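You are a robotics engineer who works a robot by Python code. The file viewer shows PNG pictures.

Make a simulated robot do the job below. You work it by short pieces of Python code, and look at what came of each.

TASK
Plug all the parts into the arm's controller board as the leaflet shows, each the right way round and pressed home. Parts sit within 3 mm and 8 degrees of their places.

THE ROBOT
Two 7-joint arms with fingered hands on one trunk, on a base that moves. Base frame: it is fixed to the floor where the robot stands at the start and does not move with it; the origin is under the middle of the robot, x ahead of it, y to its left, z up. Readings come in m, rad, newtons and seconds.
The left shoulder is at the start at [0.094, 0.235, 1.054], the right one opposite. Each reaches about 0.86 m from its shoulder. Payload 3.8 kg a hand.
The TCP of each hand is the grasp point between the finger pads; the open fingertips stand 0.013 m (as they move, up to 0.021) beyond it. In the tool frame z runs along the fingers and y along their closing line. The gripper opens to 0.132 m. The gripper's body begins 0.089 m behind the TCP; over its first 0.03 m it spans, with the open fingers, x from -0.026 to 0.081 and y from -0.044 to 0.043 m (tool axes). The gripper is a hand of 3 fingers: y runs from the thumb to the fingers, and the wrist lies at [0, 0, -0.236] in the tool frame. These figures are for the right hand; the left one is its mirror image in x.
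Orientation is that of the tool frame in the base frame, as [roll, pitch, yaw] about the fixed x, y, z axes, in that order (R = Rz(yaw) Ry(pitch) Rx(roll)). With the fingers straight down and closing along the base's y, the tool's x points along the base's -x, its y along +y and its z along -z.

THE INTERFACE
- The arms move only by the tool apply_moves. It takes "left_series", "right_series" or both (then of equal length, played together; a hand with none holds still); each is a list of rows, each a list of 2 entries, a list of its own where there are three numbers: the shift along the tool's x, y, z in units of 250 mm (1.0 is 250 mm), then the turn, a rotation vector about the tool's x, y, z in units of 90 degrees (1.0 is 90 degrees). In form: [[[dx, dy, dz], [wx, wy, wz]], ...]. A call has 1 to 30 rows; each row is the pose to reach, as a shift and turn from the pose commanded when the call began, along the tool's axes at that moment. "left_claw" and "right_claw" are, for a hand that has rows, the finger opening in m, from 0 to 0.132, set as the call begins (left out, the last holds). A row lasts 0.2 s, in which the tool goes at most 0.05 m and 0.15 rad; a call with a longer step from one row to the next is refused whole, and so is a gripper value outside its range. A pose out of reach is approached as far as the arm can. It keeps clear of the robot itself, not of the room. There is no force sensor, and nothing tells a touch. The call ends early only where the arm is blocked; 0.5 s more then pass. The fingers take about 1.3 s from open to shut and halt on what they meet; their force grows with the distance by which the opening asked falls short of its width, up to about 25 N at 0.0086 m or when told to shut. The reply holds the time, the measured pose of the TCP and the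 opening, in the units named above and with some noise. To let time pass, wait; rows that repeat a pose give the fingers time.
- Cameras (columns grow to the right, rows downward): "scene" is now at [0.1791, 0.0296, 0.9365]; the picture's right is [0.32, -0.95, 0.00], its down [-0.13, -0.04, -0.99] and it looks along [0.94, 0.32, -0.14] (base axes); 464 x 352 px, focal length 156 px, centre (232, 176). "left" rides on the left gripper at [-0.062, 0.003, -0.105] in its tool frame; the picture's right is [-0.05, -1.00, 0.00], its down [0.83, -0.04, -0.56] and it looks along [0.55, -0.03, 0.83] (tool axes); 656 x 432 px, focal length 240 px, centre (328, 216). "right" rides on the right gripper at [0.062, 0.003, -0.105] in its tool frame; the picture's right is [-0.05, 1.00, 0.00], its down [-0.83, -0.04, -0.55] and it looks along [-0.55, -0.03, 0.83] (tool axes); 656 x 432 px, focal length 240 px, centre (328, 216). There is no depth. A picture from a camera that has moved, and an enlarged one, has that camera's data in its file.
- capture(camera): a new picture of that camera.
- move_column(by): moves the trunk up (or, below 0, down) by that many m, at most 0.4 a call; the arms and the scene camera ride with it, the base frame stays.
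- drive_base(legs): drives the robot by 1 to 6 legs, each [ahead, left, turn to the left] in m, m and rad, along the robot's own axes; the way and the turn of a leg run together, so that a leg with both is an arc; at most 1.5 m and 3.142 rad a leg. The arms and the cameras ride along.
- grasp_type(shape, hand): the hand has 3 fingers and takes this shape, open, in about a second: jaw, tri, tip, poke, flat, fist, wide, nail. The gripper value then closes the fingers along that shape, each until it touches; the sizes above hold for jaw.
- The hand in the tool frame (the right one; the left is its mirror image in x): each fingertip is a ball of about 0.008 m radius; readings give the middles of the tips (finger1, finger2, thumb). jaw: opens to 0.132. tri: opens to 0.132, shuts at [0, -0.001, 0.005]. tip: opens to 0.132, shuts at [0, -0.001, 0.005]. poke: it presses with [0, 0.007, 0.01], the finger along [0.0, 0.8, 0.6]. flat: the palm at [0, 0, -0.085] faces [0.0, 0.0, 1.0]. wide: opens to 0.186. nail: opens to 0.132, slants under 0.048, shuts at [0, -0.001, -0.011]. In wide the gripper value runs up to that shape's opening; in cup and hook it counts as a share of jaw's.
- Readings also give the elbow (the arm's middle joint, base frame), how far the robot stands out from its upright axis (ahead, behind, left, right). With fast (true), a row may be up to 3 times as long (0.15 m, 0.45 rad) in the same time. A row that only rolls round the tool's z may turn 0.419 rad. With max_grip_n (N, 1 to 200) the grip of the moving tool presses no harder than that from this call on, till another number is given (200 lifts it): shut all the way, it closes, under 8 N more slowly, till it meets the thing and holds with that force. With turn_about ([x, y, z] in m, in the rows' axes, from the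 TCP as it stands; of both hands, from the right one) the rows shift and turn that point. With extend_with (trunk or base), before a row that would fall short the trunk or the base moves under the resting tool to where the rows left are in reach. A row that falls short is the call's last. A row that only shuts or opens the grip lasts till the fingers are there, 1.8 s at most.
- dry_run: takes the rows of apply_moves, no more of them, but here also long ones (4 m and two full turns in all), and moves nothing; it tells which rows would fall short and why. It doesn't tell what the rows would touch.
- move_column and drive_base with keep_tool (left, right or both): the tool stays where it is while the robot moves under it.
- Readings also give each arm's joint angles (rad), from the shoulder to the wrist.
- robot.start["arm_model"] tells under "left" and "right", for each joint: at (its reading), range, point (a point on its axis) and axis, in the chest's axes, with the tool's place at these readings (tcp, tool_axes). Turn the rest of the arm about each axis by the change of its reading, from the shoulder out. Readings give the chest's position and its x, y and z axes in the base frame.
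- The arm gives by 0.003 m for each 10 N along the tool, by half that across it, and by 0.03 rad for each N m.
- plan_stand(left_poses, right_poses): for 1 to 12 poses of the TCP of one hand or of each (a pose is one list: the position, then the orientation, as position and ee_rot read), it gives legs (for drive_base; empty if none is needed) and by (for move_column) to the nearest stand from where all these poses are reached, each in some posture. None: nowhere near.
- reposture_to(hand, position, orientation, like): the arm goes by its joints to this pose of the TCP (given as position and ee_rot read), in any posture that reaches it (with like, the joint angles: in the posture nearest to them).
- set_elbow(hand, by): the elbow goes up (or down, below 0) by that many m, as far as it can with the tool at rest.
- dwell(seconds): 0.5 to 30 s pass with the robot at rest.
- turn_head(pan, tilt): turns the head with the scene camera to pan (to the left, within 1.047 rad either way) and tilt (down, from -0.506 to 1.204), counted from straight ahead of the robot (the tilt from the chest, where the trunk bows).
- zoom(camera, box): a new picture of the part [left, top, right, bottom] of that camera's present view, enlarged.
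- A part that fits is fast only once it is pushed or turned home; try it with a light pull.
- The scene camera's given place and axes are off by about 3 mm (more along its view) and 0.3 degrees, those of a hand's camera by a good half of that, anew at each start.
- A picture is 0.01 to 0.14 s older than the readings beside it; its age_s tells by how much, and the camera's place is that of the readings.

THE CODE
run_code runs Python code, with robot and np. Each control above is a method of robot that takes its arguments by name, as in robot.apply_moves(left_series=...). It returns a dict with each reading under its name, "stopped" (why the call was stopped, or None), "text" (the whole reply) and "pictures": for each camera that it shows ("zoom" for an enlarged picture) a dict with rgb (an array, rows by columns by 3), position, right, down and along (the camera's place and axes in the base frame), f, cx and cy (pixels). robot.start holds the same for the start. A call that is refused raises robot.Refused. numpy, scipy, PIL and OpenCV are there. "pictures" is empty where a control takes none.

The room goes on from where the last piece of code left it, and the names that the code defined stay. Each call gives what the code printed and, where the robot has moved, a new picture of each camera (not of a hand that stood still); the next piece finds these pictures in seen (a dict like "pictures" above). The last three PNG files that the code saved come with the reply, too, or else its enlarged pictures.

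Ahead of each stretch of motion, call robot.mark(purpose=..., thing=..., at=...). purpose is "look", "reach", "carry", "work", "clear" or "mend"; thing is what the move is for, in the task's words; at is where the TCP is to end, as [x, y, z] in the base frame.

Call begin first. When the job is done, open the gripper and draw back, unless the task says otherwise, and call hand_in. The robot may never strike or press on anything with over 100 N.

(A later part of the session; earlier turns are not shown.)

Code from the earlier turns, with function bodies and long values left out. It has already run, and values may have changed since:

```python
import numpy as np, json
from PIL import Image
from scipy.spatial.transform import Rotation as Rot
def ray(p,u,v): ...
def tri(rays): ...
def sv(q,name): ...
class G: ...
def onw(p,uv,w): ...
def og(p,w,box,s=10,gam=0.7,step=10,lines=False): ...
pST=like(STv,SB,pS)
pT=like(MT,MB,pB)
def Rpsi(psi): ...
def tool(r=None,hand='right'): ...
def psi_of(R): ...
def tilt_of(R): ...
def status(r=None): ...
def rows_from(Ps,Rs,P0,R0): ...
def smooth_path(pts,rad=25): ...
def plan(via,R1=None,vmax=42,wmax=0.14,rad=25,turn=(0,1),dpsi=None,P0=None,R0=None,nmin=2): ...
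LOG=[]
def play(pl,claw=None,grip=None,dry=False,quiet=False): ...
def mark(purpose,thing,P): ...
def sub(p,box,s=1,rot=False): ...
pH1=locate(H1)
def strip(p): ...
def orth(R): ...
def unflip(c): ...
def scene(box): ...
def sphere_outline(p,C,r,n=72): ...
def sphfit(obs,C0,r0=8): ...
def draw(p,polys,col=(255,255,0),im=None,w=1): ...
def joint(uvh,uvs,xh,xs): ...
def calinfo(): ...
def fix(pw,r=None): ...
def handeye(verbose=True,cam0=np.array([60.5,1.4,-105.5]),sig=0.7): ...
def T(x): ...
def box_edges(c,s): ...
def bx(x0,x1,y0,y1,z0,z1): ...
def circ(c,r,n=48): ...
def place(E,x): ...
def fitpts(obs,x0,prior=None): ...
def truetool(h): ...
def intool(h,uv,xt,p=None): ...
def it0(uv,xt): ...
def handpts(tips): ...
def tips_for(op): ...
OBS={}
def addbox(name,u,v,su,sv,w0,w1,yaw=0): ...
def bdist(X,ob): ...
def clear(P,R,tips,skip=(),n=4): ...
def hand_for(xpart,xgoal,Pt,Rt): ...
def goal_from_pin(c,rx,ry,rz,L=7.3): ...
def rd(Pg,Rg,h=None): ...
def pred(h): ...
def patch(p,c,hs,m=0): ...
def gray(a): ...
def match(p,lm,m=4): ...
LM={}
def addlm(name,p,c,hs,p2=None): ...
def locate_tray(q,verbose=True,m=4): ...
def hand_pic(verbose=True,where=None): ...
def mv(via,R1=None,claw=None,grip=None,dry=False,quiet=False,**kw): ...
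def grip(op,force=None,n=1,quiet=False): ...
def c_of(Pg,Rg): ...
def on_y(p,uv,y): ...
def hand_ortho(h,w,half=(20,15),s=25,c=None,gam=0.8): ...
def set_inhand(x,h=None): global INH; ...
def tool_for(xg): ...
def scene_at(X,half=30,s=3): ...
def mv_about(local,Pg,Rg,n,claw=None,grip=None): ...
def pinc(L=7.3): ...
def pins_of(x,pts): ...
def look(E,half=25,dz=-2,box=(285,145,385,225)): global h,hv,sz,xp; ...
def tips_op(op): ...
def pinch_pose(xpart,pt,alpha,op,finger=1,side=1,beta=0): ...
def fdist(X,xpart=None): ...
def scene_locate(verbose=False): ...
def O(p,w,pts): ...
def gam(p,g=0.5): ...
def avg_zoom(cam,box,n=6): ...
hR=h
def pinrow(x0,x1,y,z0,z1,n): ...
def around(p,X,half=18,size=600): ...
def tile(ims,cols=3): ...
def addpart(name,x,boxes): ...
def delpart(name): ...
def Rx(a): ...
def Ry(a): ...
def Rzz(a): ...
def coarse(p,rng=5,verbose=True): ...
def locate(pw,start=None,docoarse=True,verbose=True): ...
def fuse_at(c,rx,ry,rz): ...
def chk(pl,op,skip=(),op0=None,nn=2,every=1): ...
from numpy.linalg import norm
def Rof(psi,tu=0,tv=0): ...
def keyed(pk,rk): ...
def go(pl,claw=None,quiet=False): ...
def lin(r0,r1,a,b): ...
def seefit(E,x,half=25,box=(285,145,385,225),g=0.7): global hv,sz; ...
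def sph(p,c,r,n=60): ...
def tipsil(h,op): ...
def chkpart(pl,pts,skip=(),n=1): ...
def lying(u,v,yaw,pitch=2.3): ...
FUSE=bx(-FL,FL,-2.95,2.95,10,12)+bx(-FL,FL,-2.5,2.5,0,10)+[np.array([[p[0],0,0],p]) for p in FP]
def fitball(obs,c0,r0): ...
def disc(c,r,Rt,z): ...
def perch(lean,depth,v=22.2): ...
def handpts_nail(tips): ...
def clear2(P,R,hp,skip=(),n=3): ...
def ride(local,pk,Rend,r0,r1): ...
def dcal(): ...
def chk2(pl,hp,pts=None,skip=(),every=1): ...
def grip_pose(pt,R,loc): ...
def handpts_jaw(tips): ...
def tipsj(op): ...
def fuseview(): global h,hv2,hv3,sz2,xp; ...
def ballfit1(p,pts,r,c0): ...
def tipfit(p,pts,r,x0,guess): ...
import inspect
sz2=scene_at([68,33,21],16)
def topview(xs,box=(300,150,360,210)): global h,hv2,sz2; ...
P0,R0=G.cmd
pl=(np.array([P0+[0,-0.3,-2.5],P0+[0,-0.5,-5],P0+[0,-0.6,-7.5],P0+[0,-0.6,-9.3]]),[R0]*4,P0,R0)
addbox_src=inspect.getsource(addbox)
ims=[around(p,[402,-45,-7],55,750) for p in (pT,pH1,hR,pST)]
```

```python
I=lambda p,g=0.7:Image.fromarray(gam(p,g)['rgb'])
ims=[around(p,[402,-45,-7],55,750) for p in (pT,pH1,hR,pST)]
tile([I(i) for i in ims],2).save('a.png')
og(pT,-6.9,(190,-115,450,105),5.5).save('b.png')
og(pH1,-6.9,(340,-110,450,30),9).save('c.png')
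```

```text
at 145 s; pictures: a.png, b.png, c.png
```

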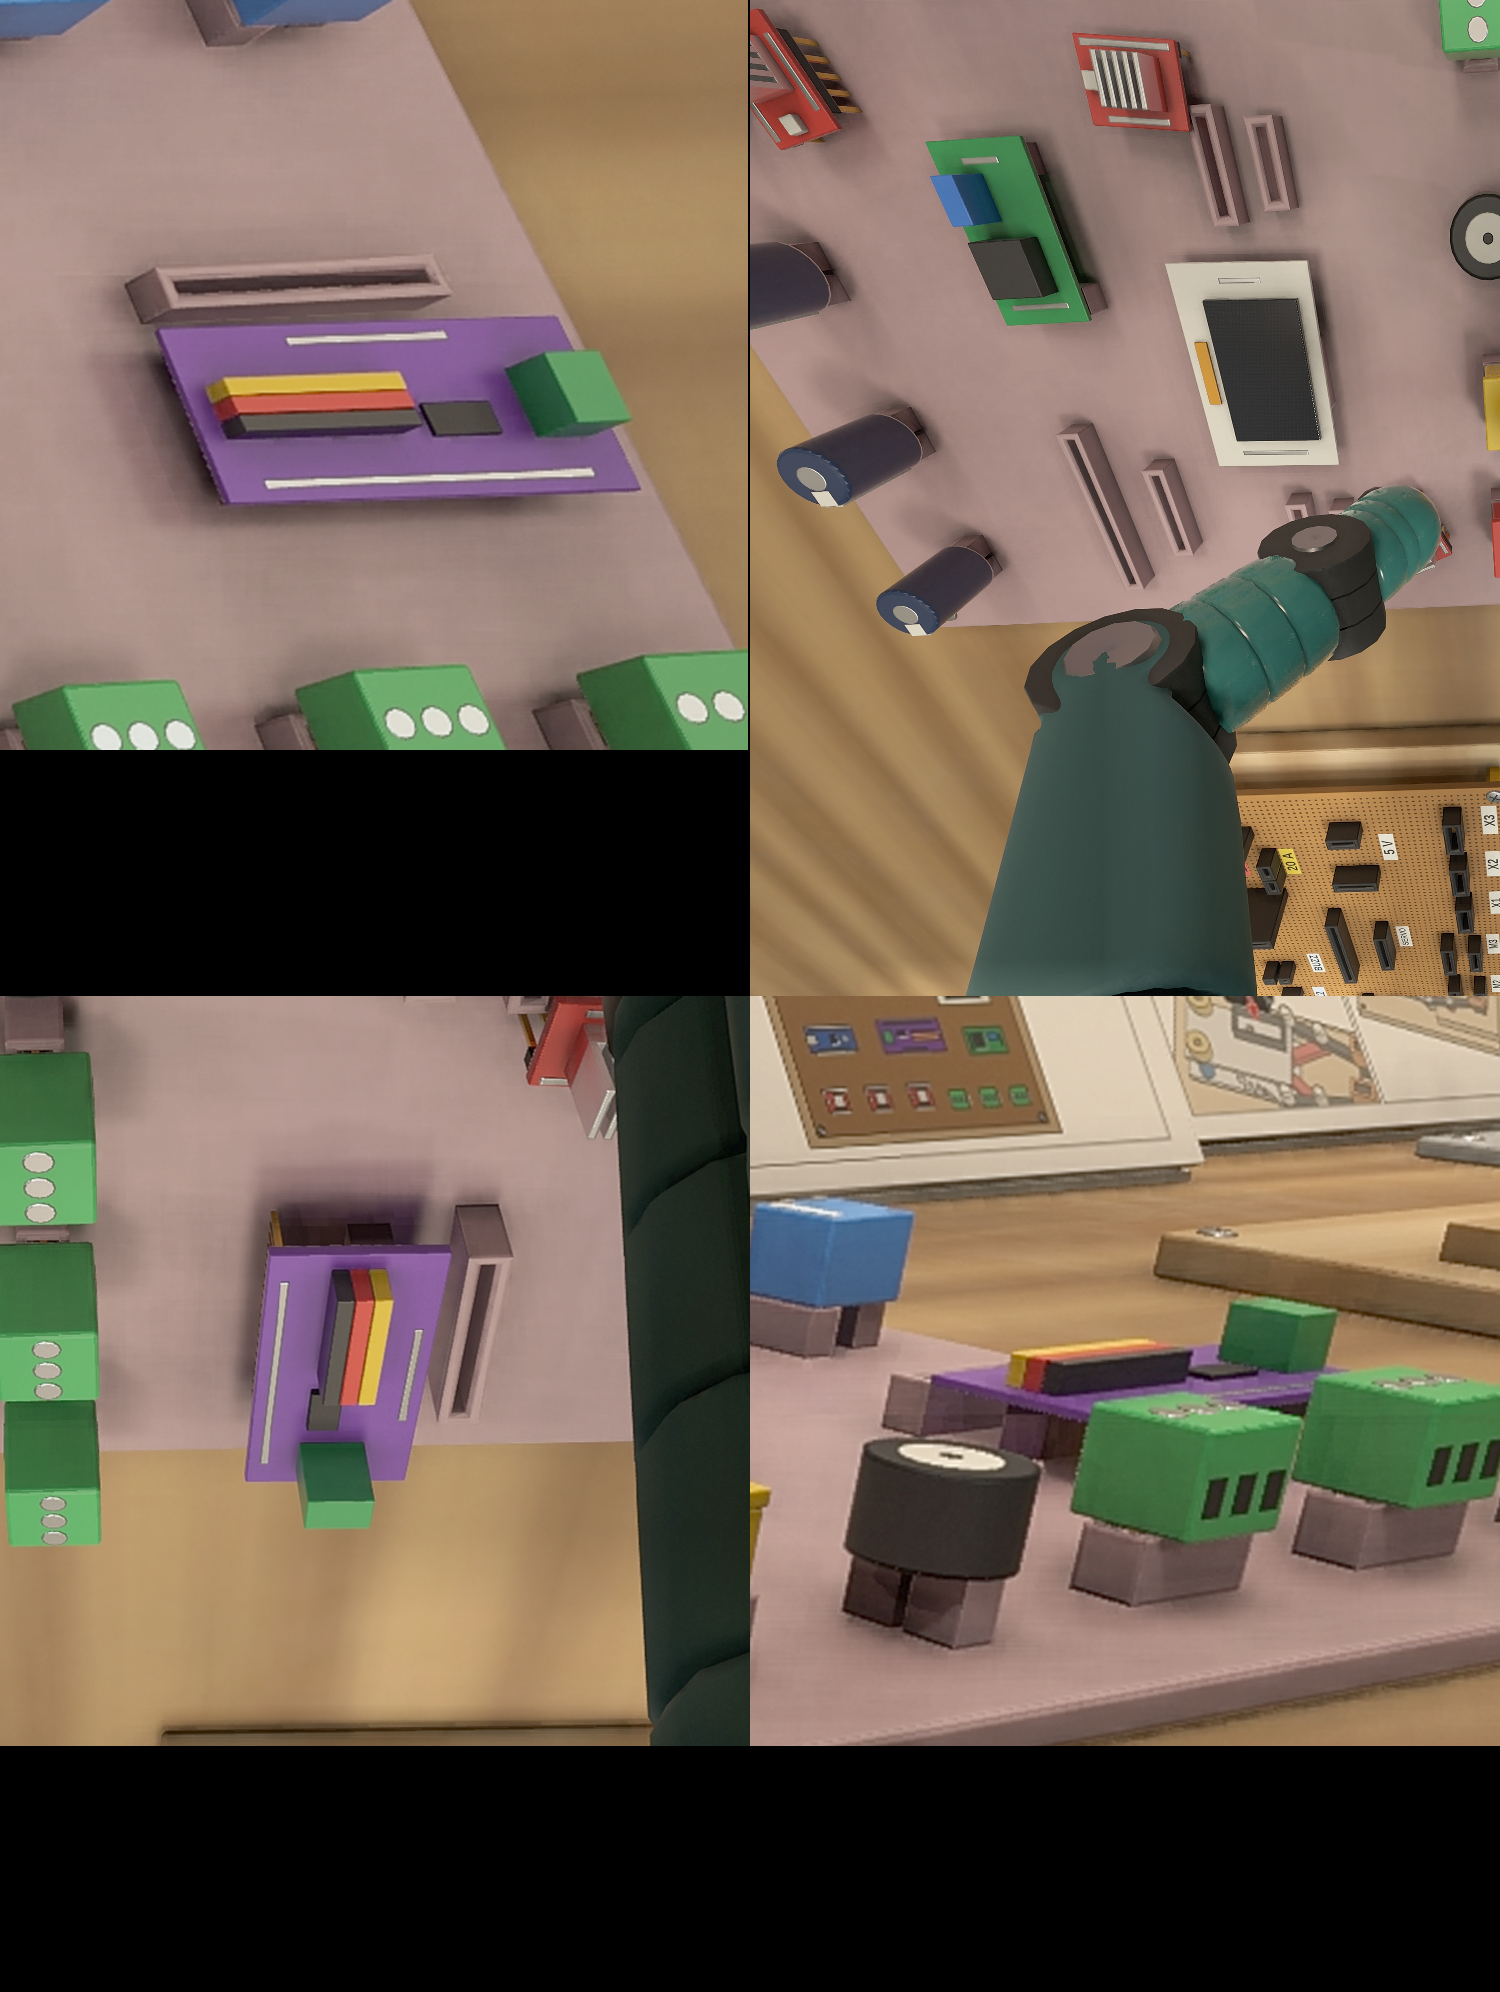

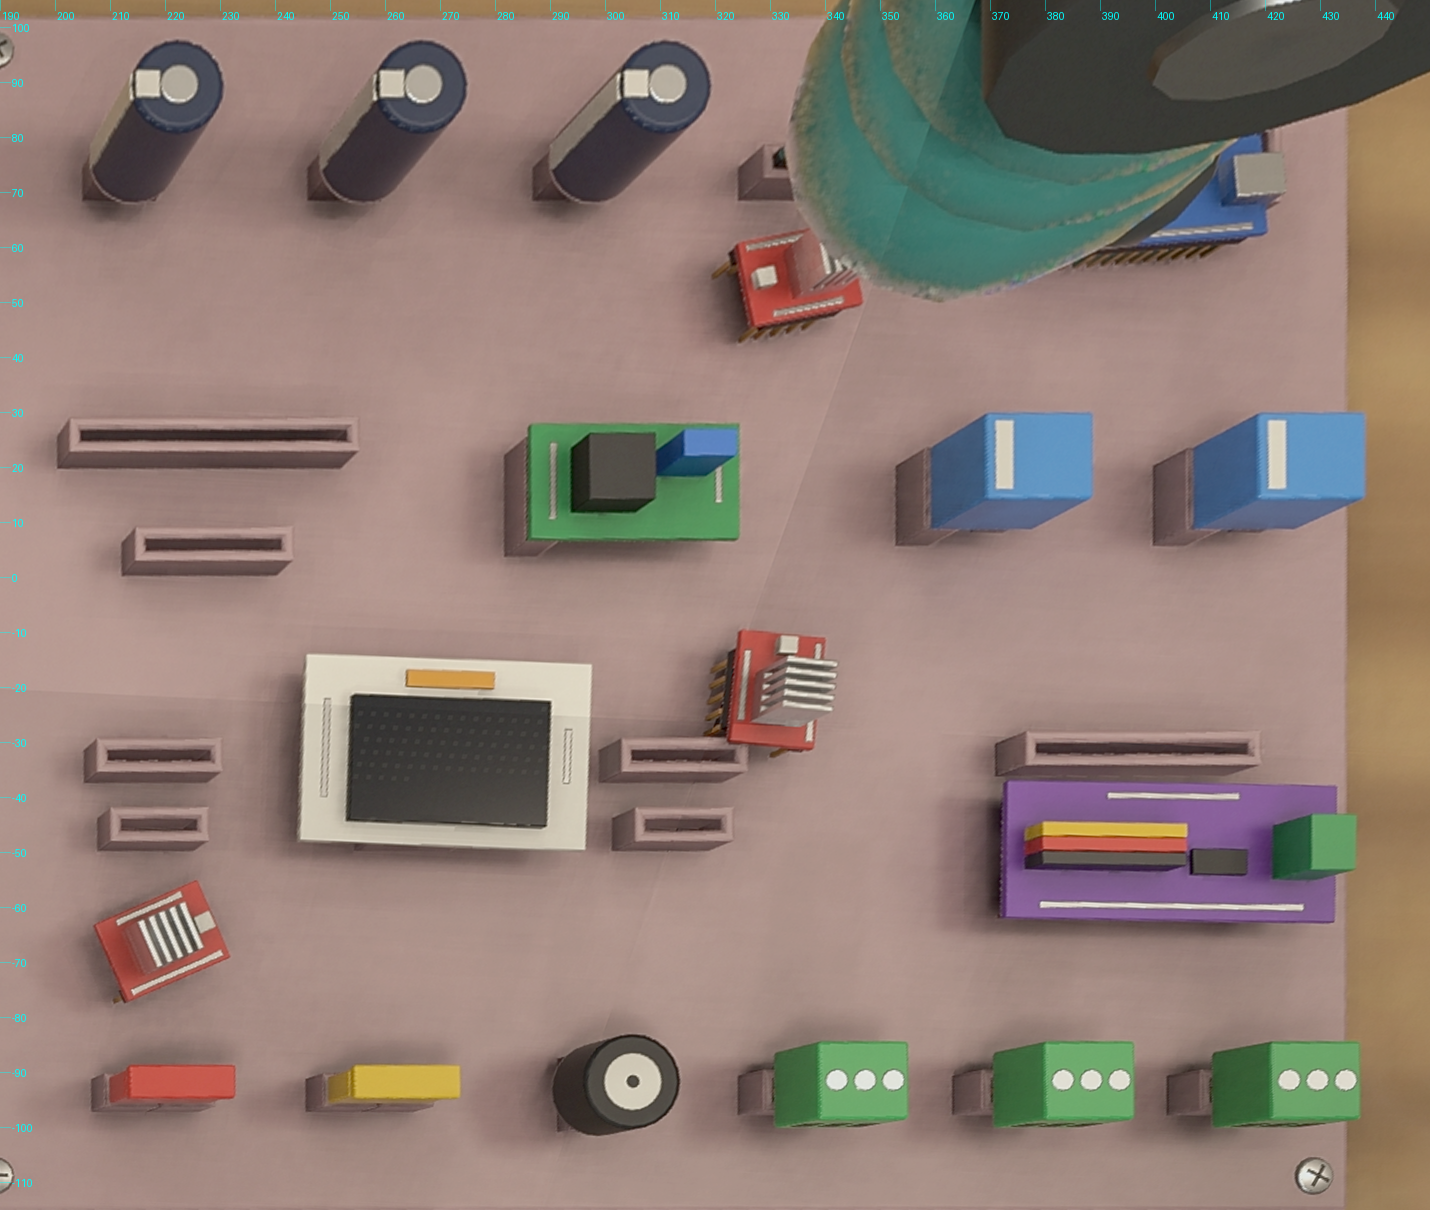

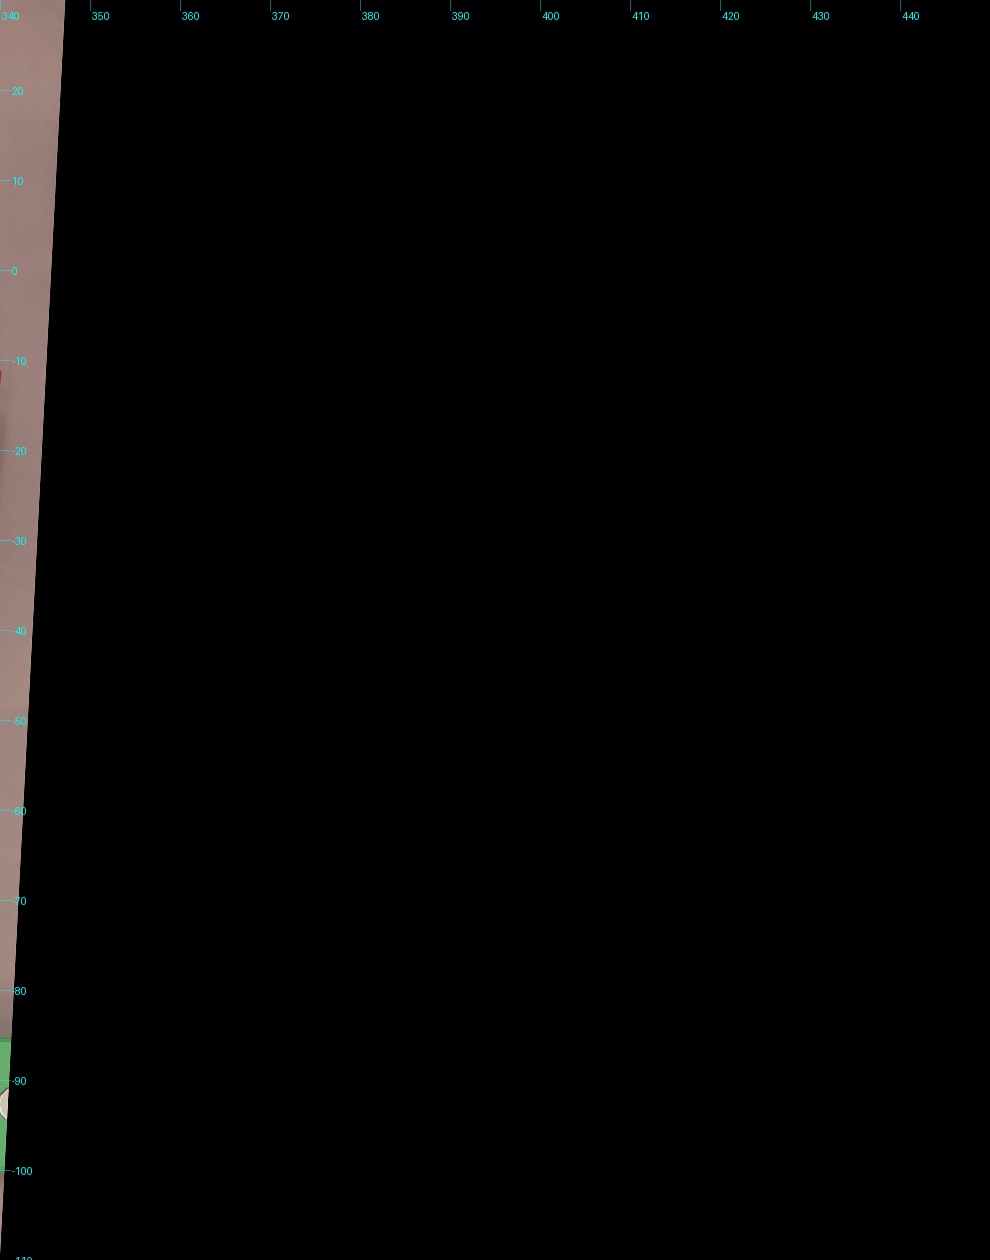

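```python
for e in LOG:
    if e['right_shape']=='jaw' and e['right_opening']>0.016: print(round(e['right_opening']*1000,1),(np.array(e['right_fingertips'])*1000).round(1).tolist())
def dry(keys):
    "keys: [(P,psi,tu,tv)], long rows"
    r=robot.dry_run(right_series=rows_from(np.array([k[0] for k in keys],float),[Rof(*k[1:]) for k in keys],*G.cmd));print(r['text']);return r
dry([([68,33,55],270,0,0),([250,-20,60],225,0,0),([402,-50,30],180,0,0),([402,-50,-4],179,0,0),([402,-50,50],179,0,0),([250,-30,60],100,0,0),([100,-18,60],40,0,0),([5,-18,40],0,0,0),([5,-18,8],0,0,0)]);
```

```text
23.1 [[11.4, 19.1, 4.0], [-11.8, 18.9, 5.7], [0.4, -20.5, 3.7]]
19.1 [[11.6, 17.1, 4.8], [-11.6, 17.5, 4.5], [0.4, -17.9, 4.4]]
128.0 [[11.1, 74.4, 4.9], [-12.1, 74.0, 5.0], [-0.1, -71.7, 4.9]]
26.1 [[11.2, 17.9, 6.4], [-11.6, 17.4, 6.1], [0.0, -27.7, 5.5]]
18.0 [[11.4, 16.3, 4.9], [-12.8, 16.4, 4.8], [0.0, -16.9, 4.2]]
18.0 [[11.4, 16.3, 4.9], [-12.8, 16.4, 4.8], [-0.8, -17.7, 3.6]]
17.5 [[11.6, 17.8, 6.4], [-12.4, 17.4, 4.8], [0.2, -17.6, 4.0]]
right hand would fall short: row 7, 8, 9 (row 7: joint 6, 7 at its end (1 is at the shoulder); short by 0.025 m and 0.89 rad; another posture of the arm reaches the last pose; with extend_with the robot looks for a place from which the rows are in reach)
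right fingertips at the last pose, as now bent (base frame): [[0.668, 0.421, 0.851], [0.645, 0.425, 0.851], [0.657, 0.425, 0.853]]
at 145 s; pictures: scene
```

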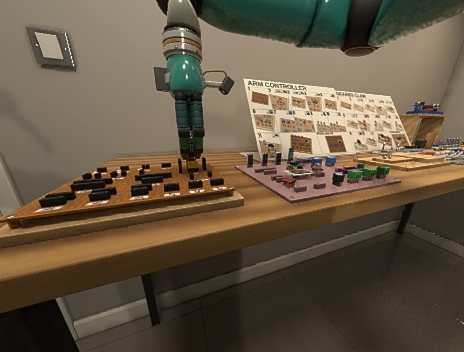

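```python
def rows_from(Ps,Rs,P0,R0):
    out=[];prev=np.zeros(3)
    for P,R in zip(Ps,Rs):
        w=Rot.from_matrix(R0.T@R).as_rotvec();a=norm(w)
        if a>1e-6:
            c=[w/a*(a+2*np.pi*k) for k in (-1,0,1)];w=min(c,key=lambda z:norm(z-prev))
        prev=w;out.append([[float(x) for x in R0.T@(P-P0)/250],[float(x) for x in w/(np.pi/2)]])
    return out
dry([([68,33,55],270,0,0),([250,-20,60],225,0,0),([402,-50,30],180,0,0),([402,-50,-4],179,0,0),([402,-50,50],179,0,0),([250,-30,60],100,0,0),([100,-18,60],40,0,0),([5,-18,40],0,0,0),([5,-18,8],0,0,0)]);
dry([([68,33,55],270,0,0),([250,-20,60],180,0,0),([402,-50,30],90,0,0),([402,-50,30],0,0,0),([402,-50,-4],-1,0,0),([402,-50,50],0,0,0),([250,-30,60],90,0,0),([5,-18,40],180,0,0),([5,-18,8],180,0,0)]);
for p in (-5,-10,-15): dry([([68,33,55],270,0,0),([60,-18,55],140,0,0),([5,-18,40],10,0,0),([5,-18,8],p,0,0)]);
sv(gam(sz2,0.6),'b.png')
```

```text
every row is in reach
right fingertips at the last pose, as now bent (base frame): [[0.668, 0.421, 0.851], [0.645, 0.425, 0.851], [0.657, 0.425, 0.853]]
every row is in reach
right fingertips at the last pose, as now bent (base frame): [[0.645, 0.425, 0.851], [0.668, 0.421, 0.851], [0.656, 0.421, 0.853]]
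every row is in reach
right fingertips at the last pose, as now bent (base frame): [[0.668, 0.42, 0.851], [0.645, 0.426, 0.851], [0.657, 0.425, 0.853]]
every row is in reach
right fingertips at the last pose, as now bent (base frame): [[0.668, 0.419, 0.851], [0.645, 0.427, 0.851], [0.657, 0.425, 0.853]]
every row is in reach
right fingertips at the last pose, as now bent (base frame): [[0.667, 0.418, 0.851], [0.645, 0.428, 0.851], [0.657, 0.425, 0.853]]
at 145 s; pictures: scene, b.png
```

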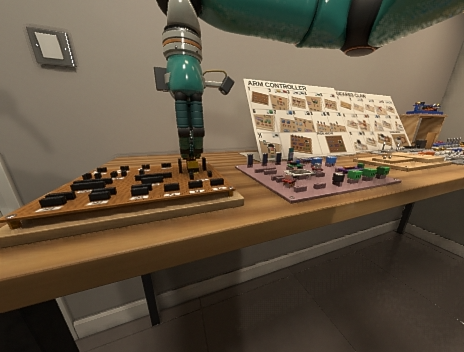

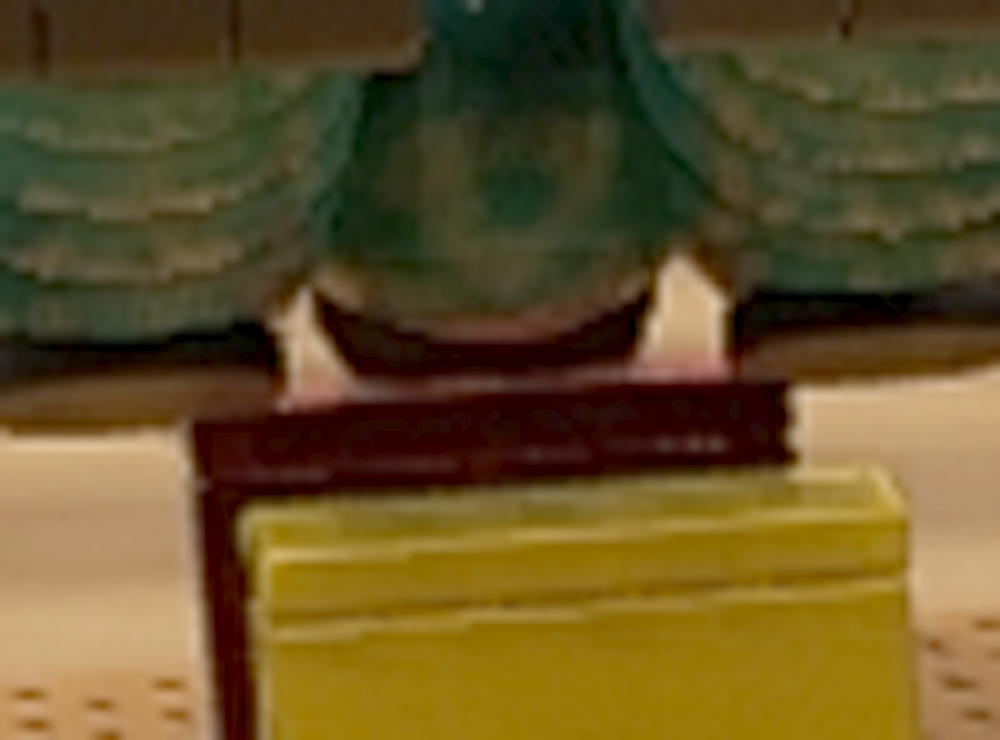

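```python
P0,R0=G.cmd
pl=(np.array([P0+[0,0.2,6],P0+[0,0.2,16],P0+[2,0,30]]),[R0]*3,P0,R0)
mark('clear','red fuse',pl[0][-1]);go(pl,quiet=True)
Pg=np.array([402.3,-49.8,22.])
pl=keyed([(1,[80,30,60]),(3,[140,12,66]),(9,[372,-45,55]),(11,[400,-49.5,34]),(13,Pg-[0,0,1.7])],lin(0,12,[269.9,0,0],[179.2,0,0]))
print(robot.dry_run(right_series=rows_from(*pl))['text'])
mark('reach','purple servo board',[402.3,-49.8,-2]);go(pl,claw=72)
h=hand_pic();print((np.array(G.r['right_fingertips'])*1000).round(1).tolist())
hv=sub(h,(240,120,420,230),1500/180/6);sv(gam(hv,0.7),'a.png')
scene_locate();sz=scene_at([402,-50,-5],50);sv(gam(sz,0.7),'b.png')
sz2=scene_at([68,33,15],22);draw(gam(sz2,0.55),place(FUSE,[68.05,33.13,8.5,0,0,180])+place(FUSE,[68.05,11.13,8.5,0,0,0])).save('c.png')
```

```text
rows 13 max step 46.9 mm 0.144 rad
every row is in reach
right fingertips at the last pose, as now bent (base frame): [[0.545, 0.04, 0.862], [0.568, 0.035, 0.862], [0.556, 0.035, 0.864]]
t 148.4 P [402.41 -50.19  20.12] psi 179.29 tilt [-0.32 -0.05] open 70.9 stopped None q [ 1.73  1.96 -1.22  2.15  1.82 -1.41 -0.93]
tray fix 10 adj [-0.47 -0.46  0.95 -0.96 -2.57 -0.22] res {} rms 0.07
true tool [402.22 -50.75  21.02] psi 179.28 tilt [-0.17 -0.11] true-cmd [-0.08 -0.95  0.72]
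[[12.4, 44.4, 4.8], [-12.5, 42.9, 5.2], [-0.2, -45.9, 4.4]]
at 148 s; pictures: scene, right, a.png, b.png, c.png
```

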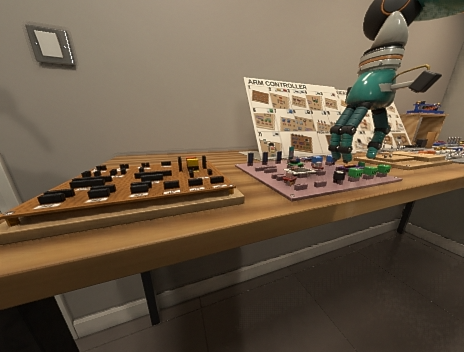

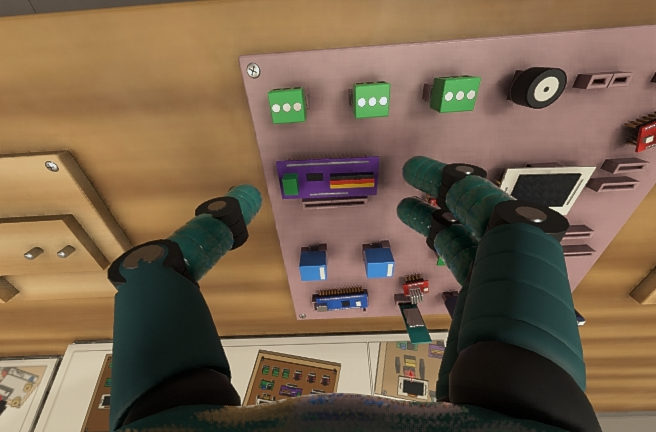

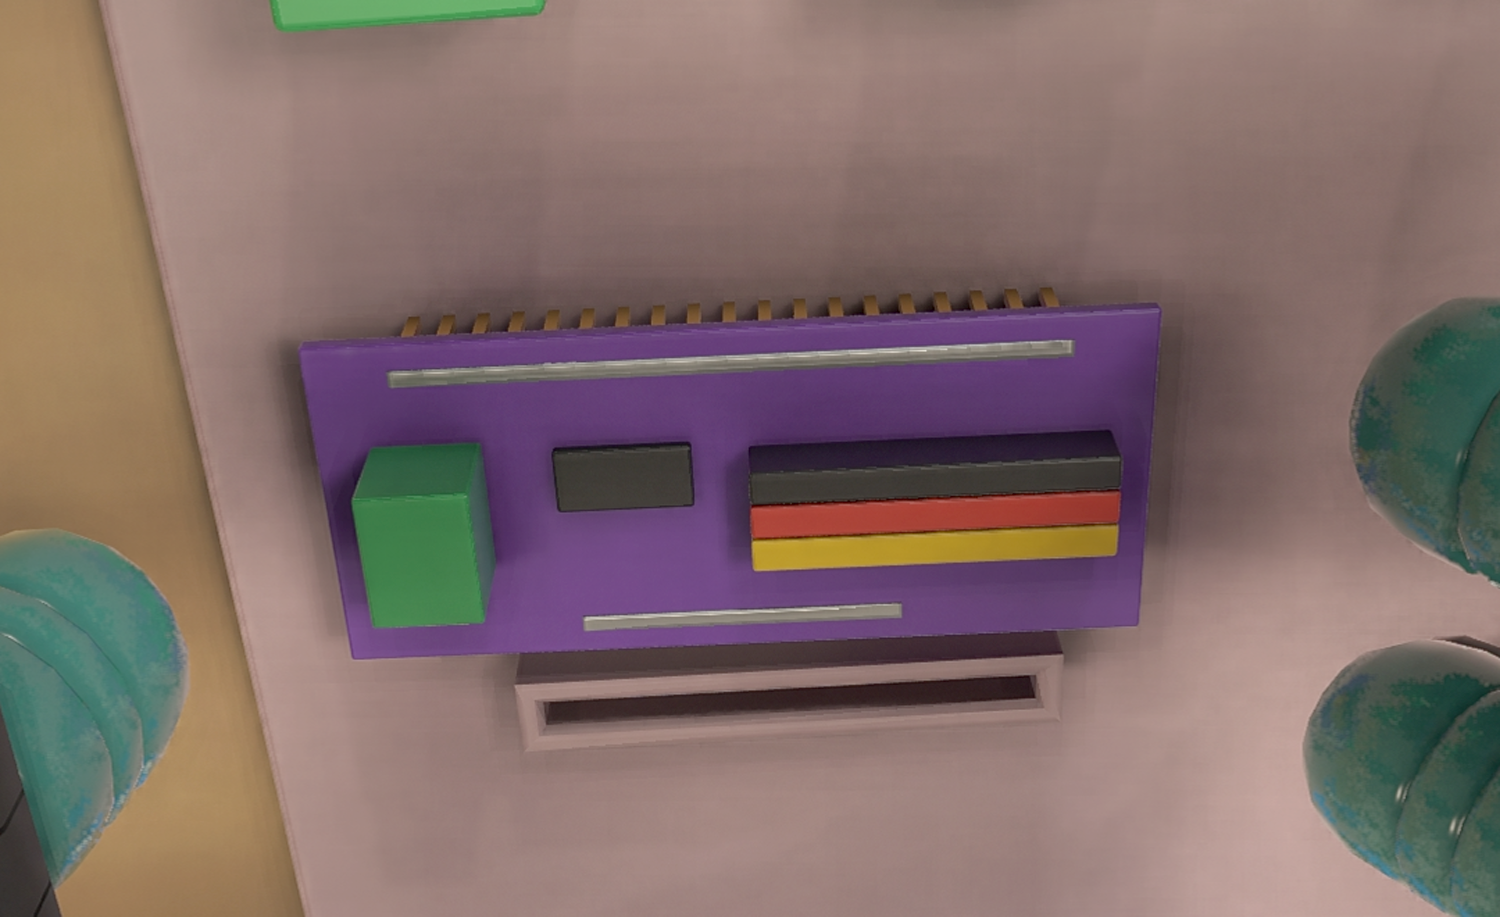

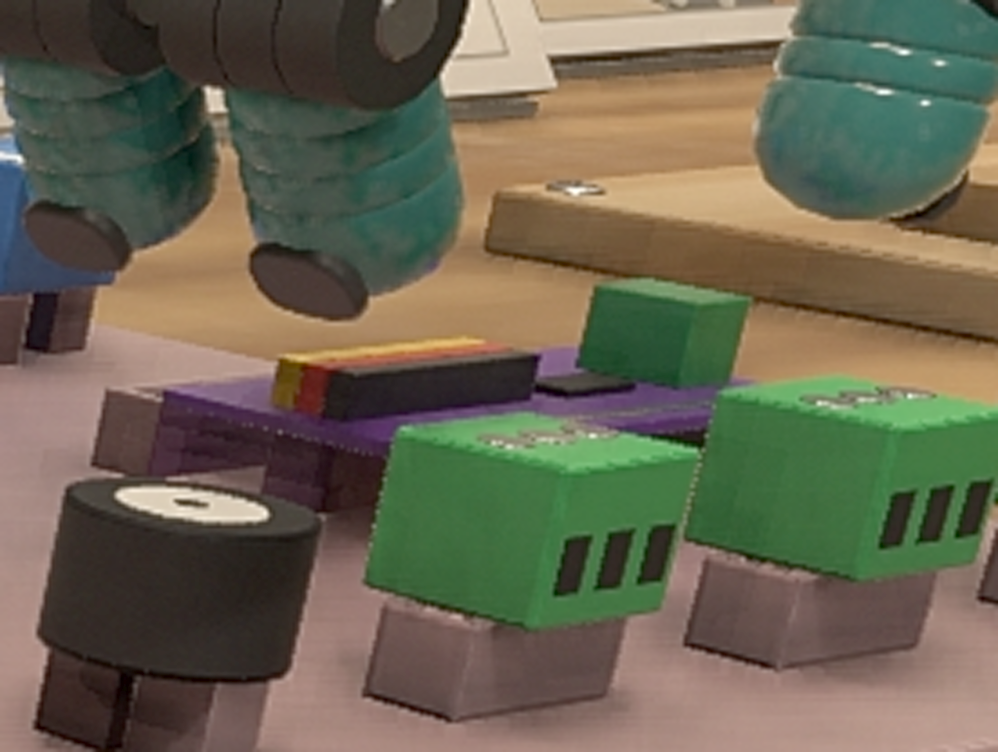

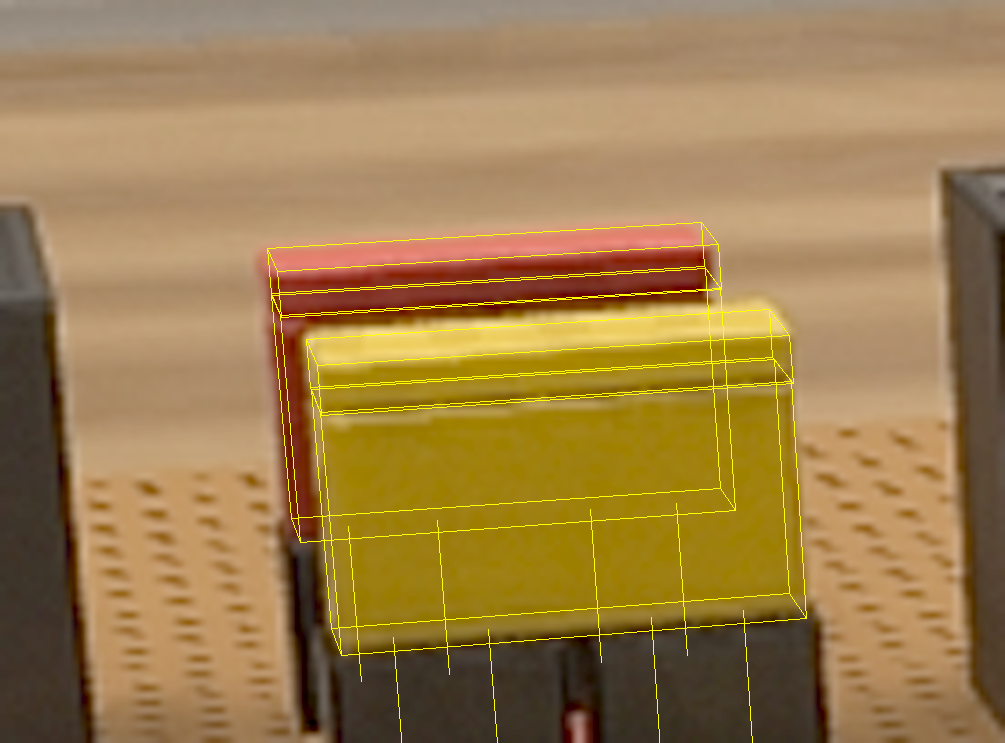

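```python
hP=h
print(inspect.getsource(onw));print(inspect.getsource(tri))
C=[[300,348],[1160,309],[1137,625],[353,659]]
pt=around(pT,[402,-45,-7],55,750);CT=[[640,489],[222,504],[155,331],[556,316]]
for a,b in zip(C,CT): print(np.round(onw(hv,a,-6.9),2),np.round(onw(pt,b,-6.9),2),tri([(hv,a),(pt,b)]) if True else '')
for nm,a,w in [('longA',[389,381],-6.5),('longB',[1074,348],-6.5),('shortA',[584,624],-6.5),('shortB',[901,610],-6.5),('pinA',[413,317],-18.1),('pinB',[1046,288],-18.1),('hold1',[515,685],-9.6),('hold2',[1063,654],-9.6),('hold3',[1060,719],-9.6),('hold4',[526,751],-9.6)]: print(nm,np.round(onw(hv,a,w),2))
for nm,a,b in [('g1',[354,497],[630,421]),('g2',[469,493],[574,424]),('g3',[484,622],[543,352]),('g4',[371,627],[599,350]),('h1',[751,474],[417,415]),('h2',[1121,457],[243,420]),('h3',[1116,553],[222,379]),('h4',[753,570],[401,373])]: print(nm,tri([(hv,a),(pt,b)]))
sv(gam(sub(h,(295,270,445,350),1500/150/6,True),0.7),'a.png')
og(h,-6.9,(320,40,440,100),12).save('b.png')
```

```text
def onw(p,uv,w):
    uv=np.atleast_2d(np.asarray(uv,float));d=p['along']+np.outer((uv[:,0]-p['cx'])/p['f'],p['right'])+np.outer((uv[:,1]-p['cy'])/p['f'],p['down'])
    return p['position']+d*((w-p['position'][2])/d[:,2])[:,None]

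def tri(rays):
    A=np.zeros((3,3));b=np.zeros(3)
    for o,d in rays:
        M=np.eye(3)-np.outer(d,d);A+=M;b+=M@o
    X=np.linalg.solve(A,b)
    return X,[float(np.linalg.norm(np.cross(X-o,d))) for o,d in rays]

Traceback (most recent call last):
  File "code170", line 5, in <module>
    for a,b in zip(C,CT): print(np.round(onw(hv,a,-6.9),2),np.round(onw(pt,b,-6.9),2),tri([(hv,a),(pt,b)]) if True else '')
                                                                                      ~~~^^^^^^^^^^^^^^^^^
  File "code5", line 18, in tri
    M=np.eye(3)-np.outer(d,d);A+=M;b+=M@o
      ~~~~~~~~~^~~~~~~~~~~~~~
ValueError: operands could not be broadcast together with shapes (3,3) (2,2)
at 148 s; pictures: none, as the robot has not moved
```

```python
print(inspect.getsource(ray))
def tri2(*pp):
    X,e=tri([ray(p,uv) for p,uv in pp]);return X.round(2).tolist(),np.round(e,2).tolist()
for a,b in zip(C,CT): print(np.round(onw(hv,a,-6.9),2),np.round(onw(pt,b,-6.9),2),tri2((hv,a),(pt,b)))
for nm,a,w in [('longA',[389,381],-6.5),('longB',[1074,348],-6.5),('shortA',[584,624],-6.5),('shortB',[901,610],-6.5),('pinA',[413,317],-18.1),('pinB',[1046,288],-18.1),('hold1',[515,685],-9.6),('hold2',[1063,654],-9.6),('hold3',[1060,719],-9.6),('hold4',[526,751],-9.6)]: print(nm,np.round(onw(hv,a,w),2))
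for nm,a,b in [('g1',[354,497],[630,421]),('g2',[469,493],[574,424]),('g3',[484,622],[543,352]),('g4',[371,627],[599,350]),('h1',[751,474],[417,415]),('h2',[1121,457],[243,420]),('h3',[1116,553],[222,379]),('h4',[753,570],[401,373])]: print(nm,tri2((hv,a),(pt,b)))
sv(gam(sub(h,(295,270,445,350),1500/150/6,True),0.7),'a.png')
og(h,-6.9,(320,40,440,100),12).save('b.png')
```

```text
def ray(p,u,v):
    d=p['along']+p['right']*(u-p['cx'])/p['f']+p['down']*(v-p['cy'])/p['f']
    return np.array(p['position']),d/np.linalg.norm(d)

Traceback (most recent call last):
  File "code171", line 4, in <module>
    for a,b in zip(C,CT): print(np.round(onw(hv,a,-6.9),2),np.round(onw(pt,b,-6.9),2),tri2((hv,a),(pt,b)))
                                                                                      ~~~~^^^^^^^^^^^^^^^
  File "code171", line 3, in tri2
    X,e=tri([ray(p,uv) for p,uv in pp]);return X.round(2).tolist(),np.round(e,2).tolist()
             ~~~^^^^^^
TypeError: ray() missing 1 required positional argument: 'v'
at 148 s; pictures: none, as the robot has not moved
```

```python
def tri2(*pp):
    X,e=tri([ray(p,*uv) for p,uv in pp]);return X.round(2).tolist(),np.round(e,2).tolist()
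for a,b in zip(C,CT): print(np.round(onw(hv,a,-6.9),2),np.round(onw(pt,b,-6.9),2),tri2((hv,a),(pt,b)))
for nm,a,w in [('longA',[389,381],-6.5),('longB',[1074,348],-6.5),('shortA',[584,624],-6.5),('shortB',[901,610],-6.5),('pinA',[413,317],-18.1),('pinB',[1046,288],-18.1),('hold1',[515,685],-9.6),('hold2',[1063,654],-9.6),('hold3',[1060,719],-9.6),('hold4',[526,751],-9.6)]: print(nm,np.round(onw(hv,a,w),2))
for nm,a,b in [('g1',[354,497],[630,421]),('g2',[469,493],[574,424]),('g3',[484,622],[543,352]),('g4',[371,627],[599,350]),('h1',[751,474],[417,415]),('h2',[1121,457],[243,420]),('h3',[1116,553],[222,379]),('h4',[753,570],[401,373])]: print(nm,tri2((hv,a),(pt,b)))
sv(gam(sub(h,(295,270,445,350),1500/150/6,True),0.7),'a.png')
og(h,-6.9,(320,40,440,100),12).save('b.png')
```

```text
[[432.73 -62.68  -6.9 ]] [[432.46 -62.62  -6.9 ]] ([432.83, -62.52, -7.35], [0.01, 0.01])
[[373.17 -61.72  -6.9 ]] [[371.62 -61.78  -6.9 ]] ([372.83, -61.29, -8.54], [0.17, 0.17])
[[373.54 -37.02  -6.9 ]] [[372.57 -37.21  -6.9 ]] ([373.32, -36.77, -7.78], [0.22, 0.22])
[[433.18 -37.86  -6.9 ]] [[432.96 -37.89  -6.9 ]] ([433.22, -37.77, -7.16], [0.05, 0.05])
longA [[426.85 -60.04  -6.5 ]]
longB [[379.06 -59.44  -6.5 ]]
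shortA [[415.22 -39.97  -6.5 ]]
shortB [[391.37 -39.65  -6.5 ]]
pinA [[426.62 -60.43 -18.1 ]]
pinB [[379.47 -59.69 -18.1 ]]
hold1 [[421.55 -33.24  -9.6 ]]
hold2 [[378.63 -33.3   -9.6 ]]
hold3 [[378.7  -27.37  -9.6 ]]
hold4 [[421.42 -27.09  -9.6 ]]
g1 ([428.9, -55.07, 1.5], [0.03, 0.03])
g2 ([421.04, -54.89, 1.22], [0.18, 0.18])
g3 ([421.3, -45.01, 1.66], [0.04, 0.04])
g4 ([429.29, -45.21, 1.9], [0.0, 0.0])
h1 ([402.07, -52.39, -2.94], [0.58, 0.58])
h2 ([376.3, -52.14, -2.41], [0.71, 0.71])
h3 ([376.21, -45.57, -2.38], [0.06, 0.06])
h4 ([402.17, -46.09, -1.9], [0.05, 0.05])
at 148 s; pictures: a.png, b.png
```

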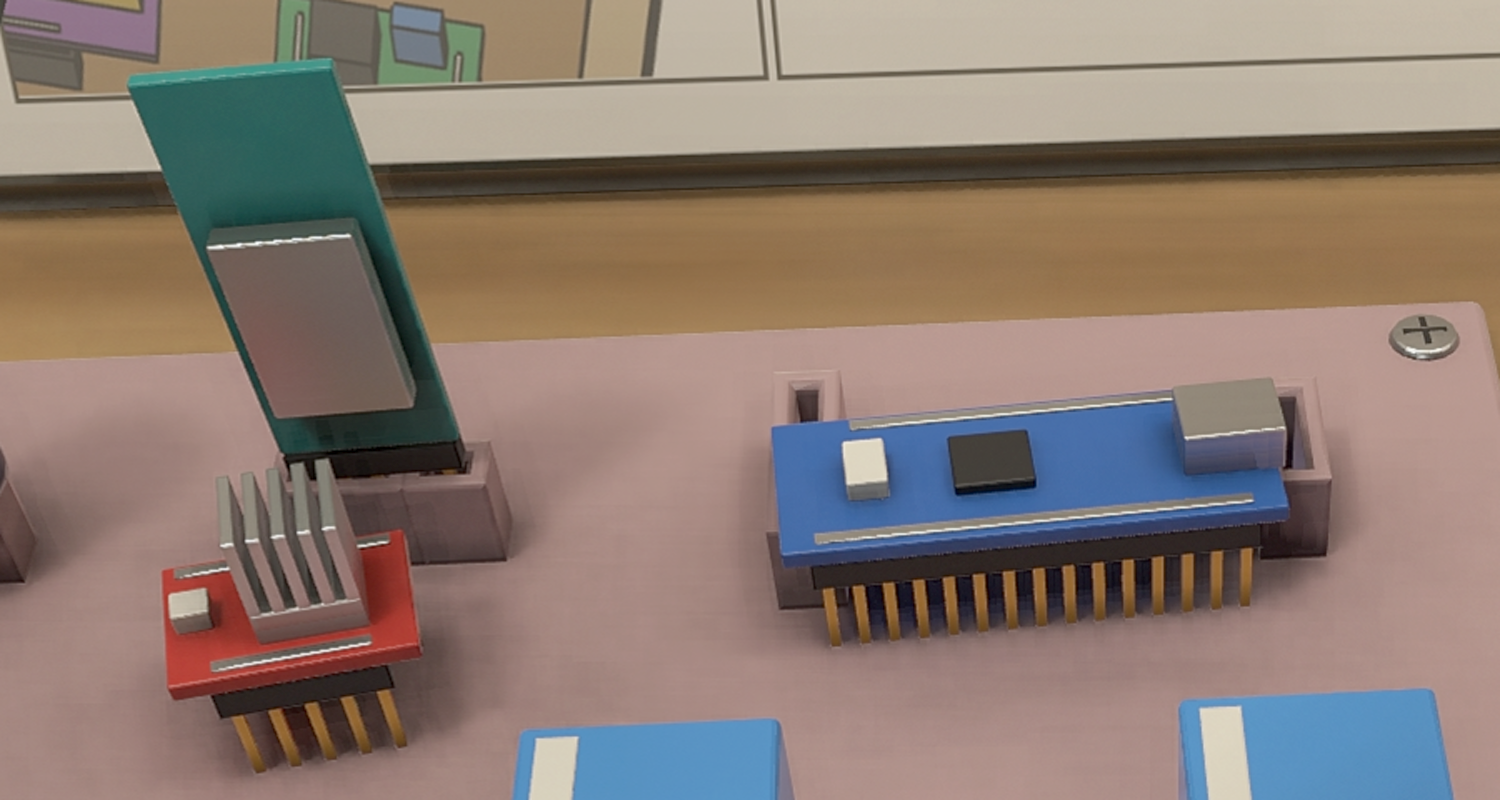

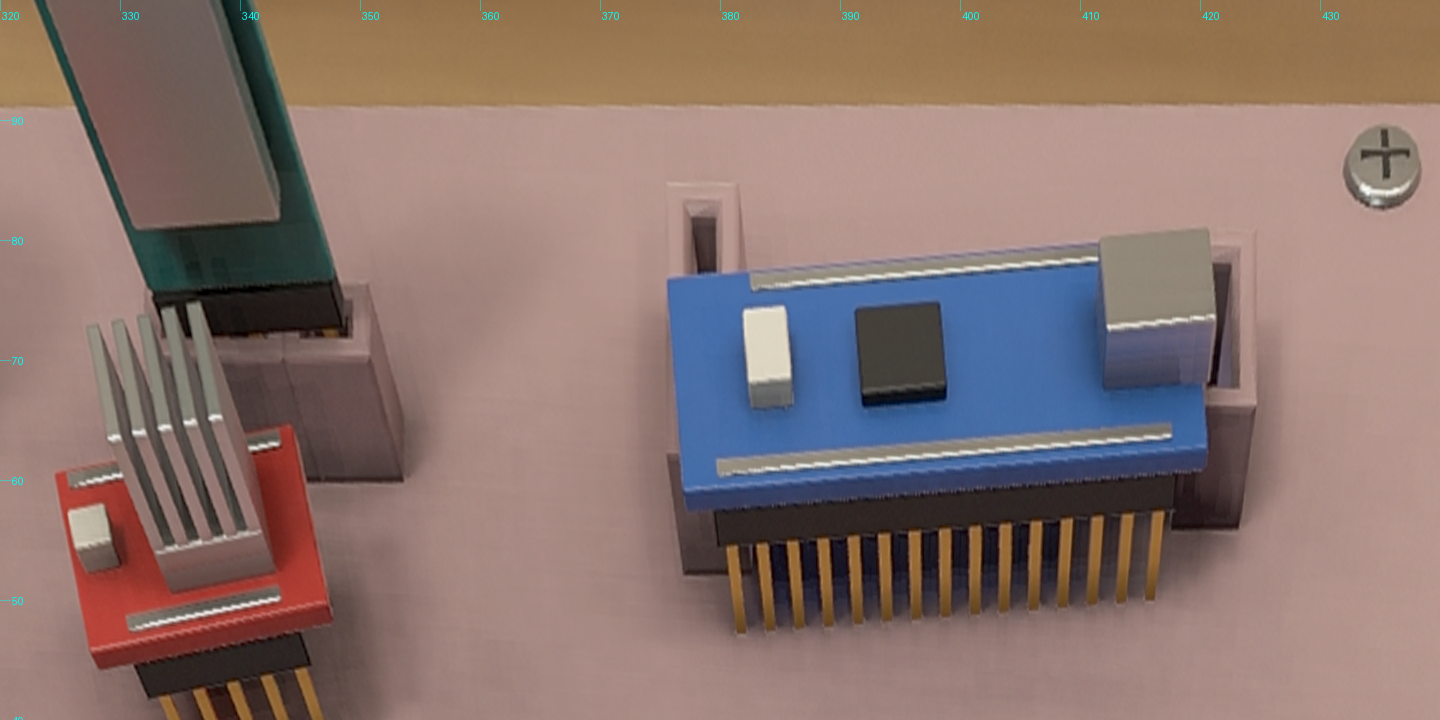

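```python
def pcb(L,W,rows,t=1.6,tip=-11.2):
    E=bx(-L/2,L/2,-W/2,W/2,-t,0)
    for (x0,y0,x1,y1) in rows: E+=[np.array([[x0,y0,0.3],[x1,y1,0.3]]),np.array([[x0,y0,tip],[x1,y1,tip]]),np.array([[x0,y0,tip],[x0,y0,-t]]),np.array([[x1,y1,tip],[x1,y1,-t]])]
    return E
PUR=pcb(60,25,[(-23.4,10.1,23.4,10.1),(-11.4,-10.1,11.4,-10.1)])+bx(-26,-18,-5,5,0,9)+bx(1,27,-3.8,2.8,0,5)
PURC=[[-30,12.5,0],[30,12.5,0],[30,-12.5,0],[-30,-12.5,0]]
xq,res=fitpts([(hv,PURC,[[299,347],[1161,308],[1138,626],[352,660]])],[403.1,-49.7,-7.3,0,0,179.1],prior=[5,5,1,0.3,0.3,10]);print(xq.round(2),res.round(2))
Rg=Rof(xq[5],0,0);Pg=grip_pose(xq[:3]+[0,0,-0.7],Rg,[0,-0.3,4.8]);Pc,Rc=c_of(Pg,Rg);Pc[2]-=0.7;print(Pg,Pc)
pl=keyed([(1,Pc+[0,0,19]),(2,Pc+[0,0,9]),(3,Pc+[0,0,2]),(4,Pc)],[(2,psi_of(Rc),*tilt_of(Rc))])
mark('reach','purple servo board',Pg);go(pl,claw=68)
h=hand_pic();print((np.array(G.r['right_fingertips'])*1000).round(1).tolist())
seefit(PUR,xq,50,(230,130,430,250))
```

```text
[403.16 -49.56  -7.44  -0.03   0.03 179.1 ] [-0.05  0.03  0.03 -0.01 -0.02  0.02  0.04 -0.04  0.    0.   -0.02 -0.02  0.02 -0.  ]
[402.8649 -49.5589  -3.3376] [402.9442 -48.6101  -4.7542]
rows 4 max step 10.0 mm 0.002 rad
t 149.7 P [402.48 -48.25  -4.28] psi 178.89 tilt [-0.04 -0.23] open 66.9 stopped None q [ 1.68  1.94 -1.25  2.16  1.78 -1.35 -0.91]
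tray fix 10 adj [ 0.33 -0.97  0.11  1.14 -0.88  1.83] res {} rms 0.10
true tool [402.79 -49.09  -4.1 ] psi 179.00 tilt [ 0.01 -0.16] true-cmd [-0.15 -0.48  0.65]
[[11.6, 40.9, 4.7], [-12.0, 41.1, 4.6], [0.2, -43.0, 3.7]]
at 150 s; pictures: scene, right, a.png, b.png
```

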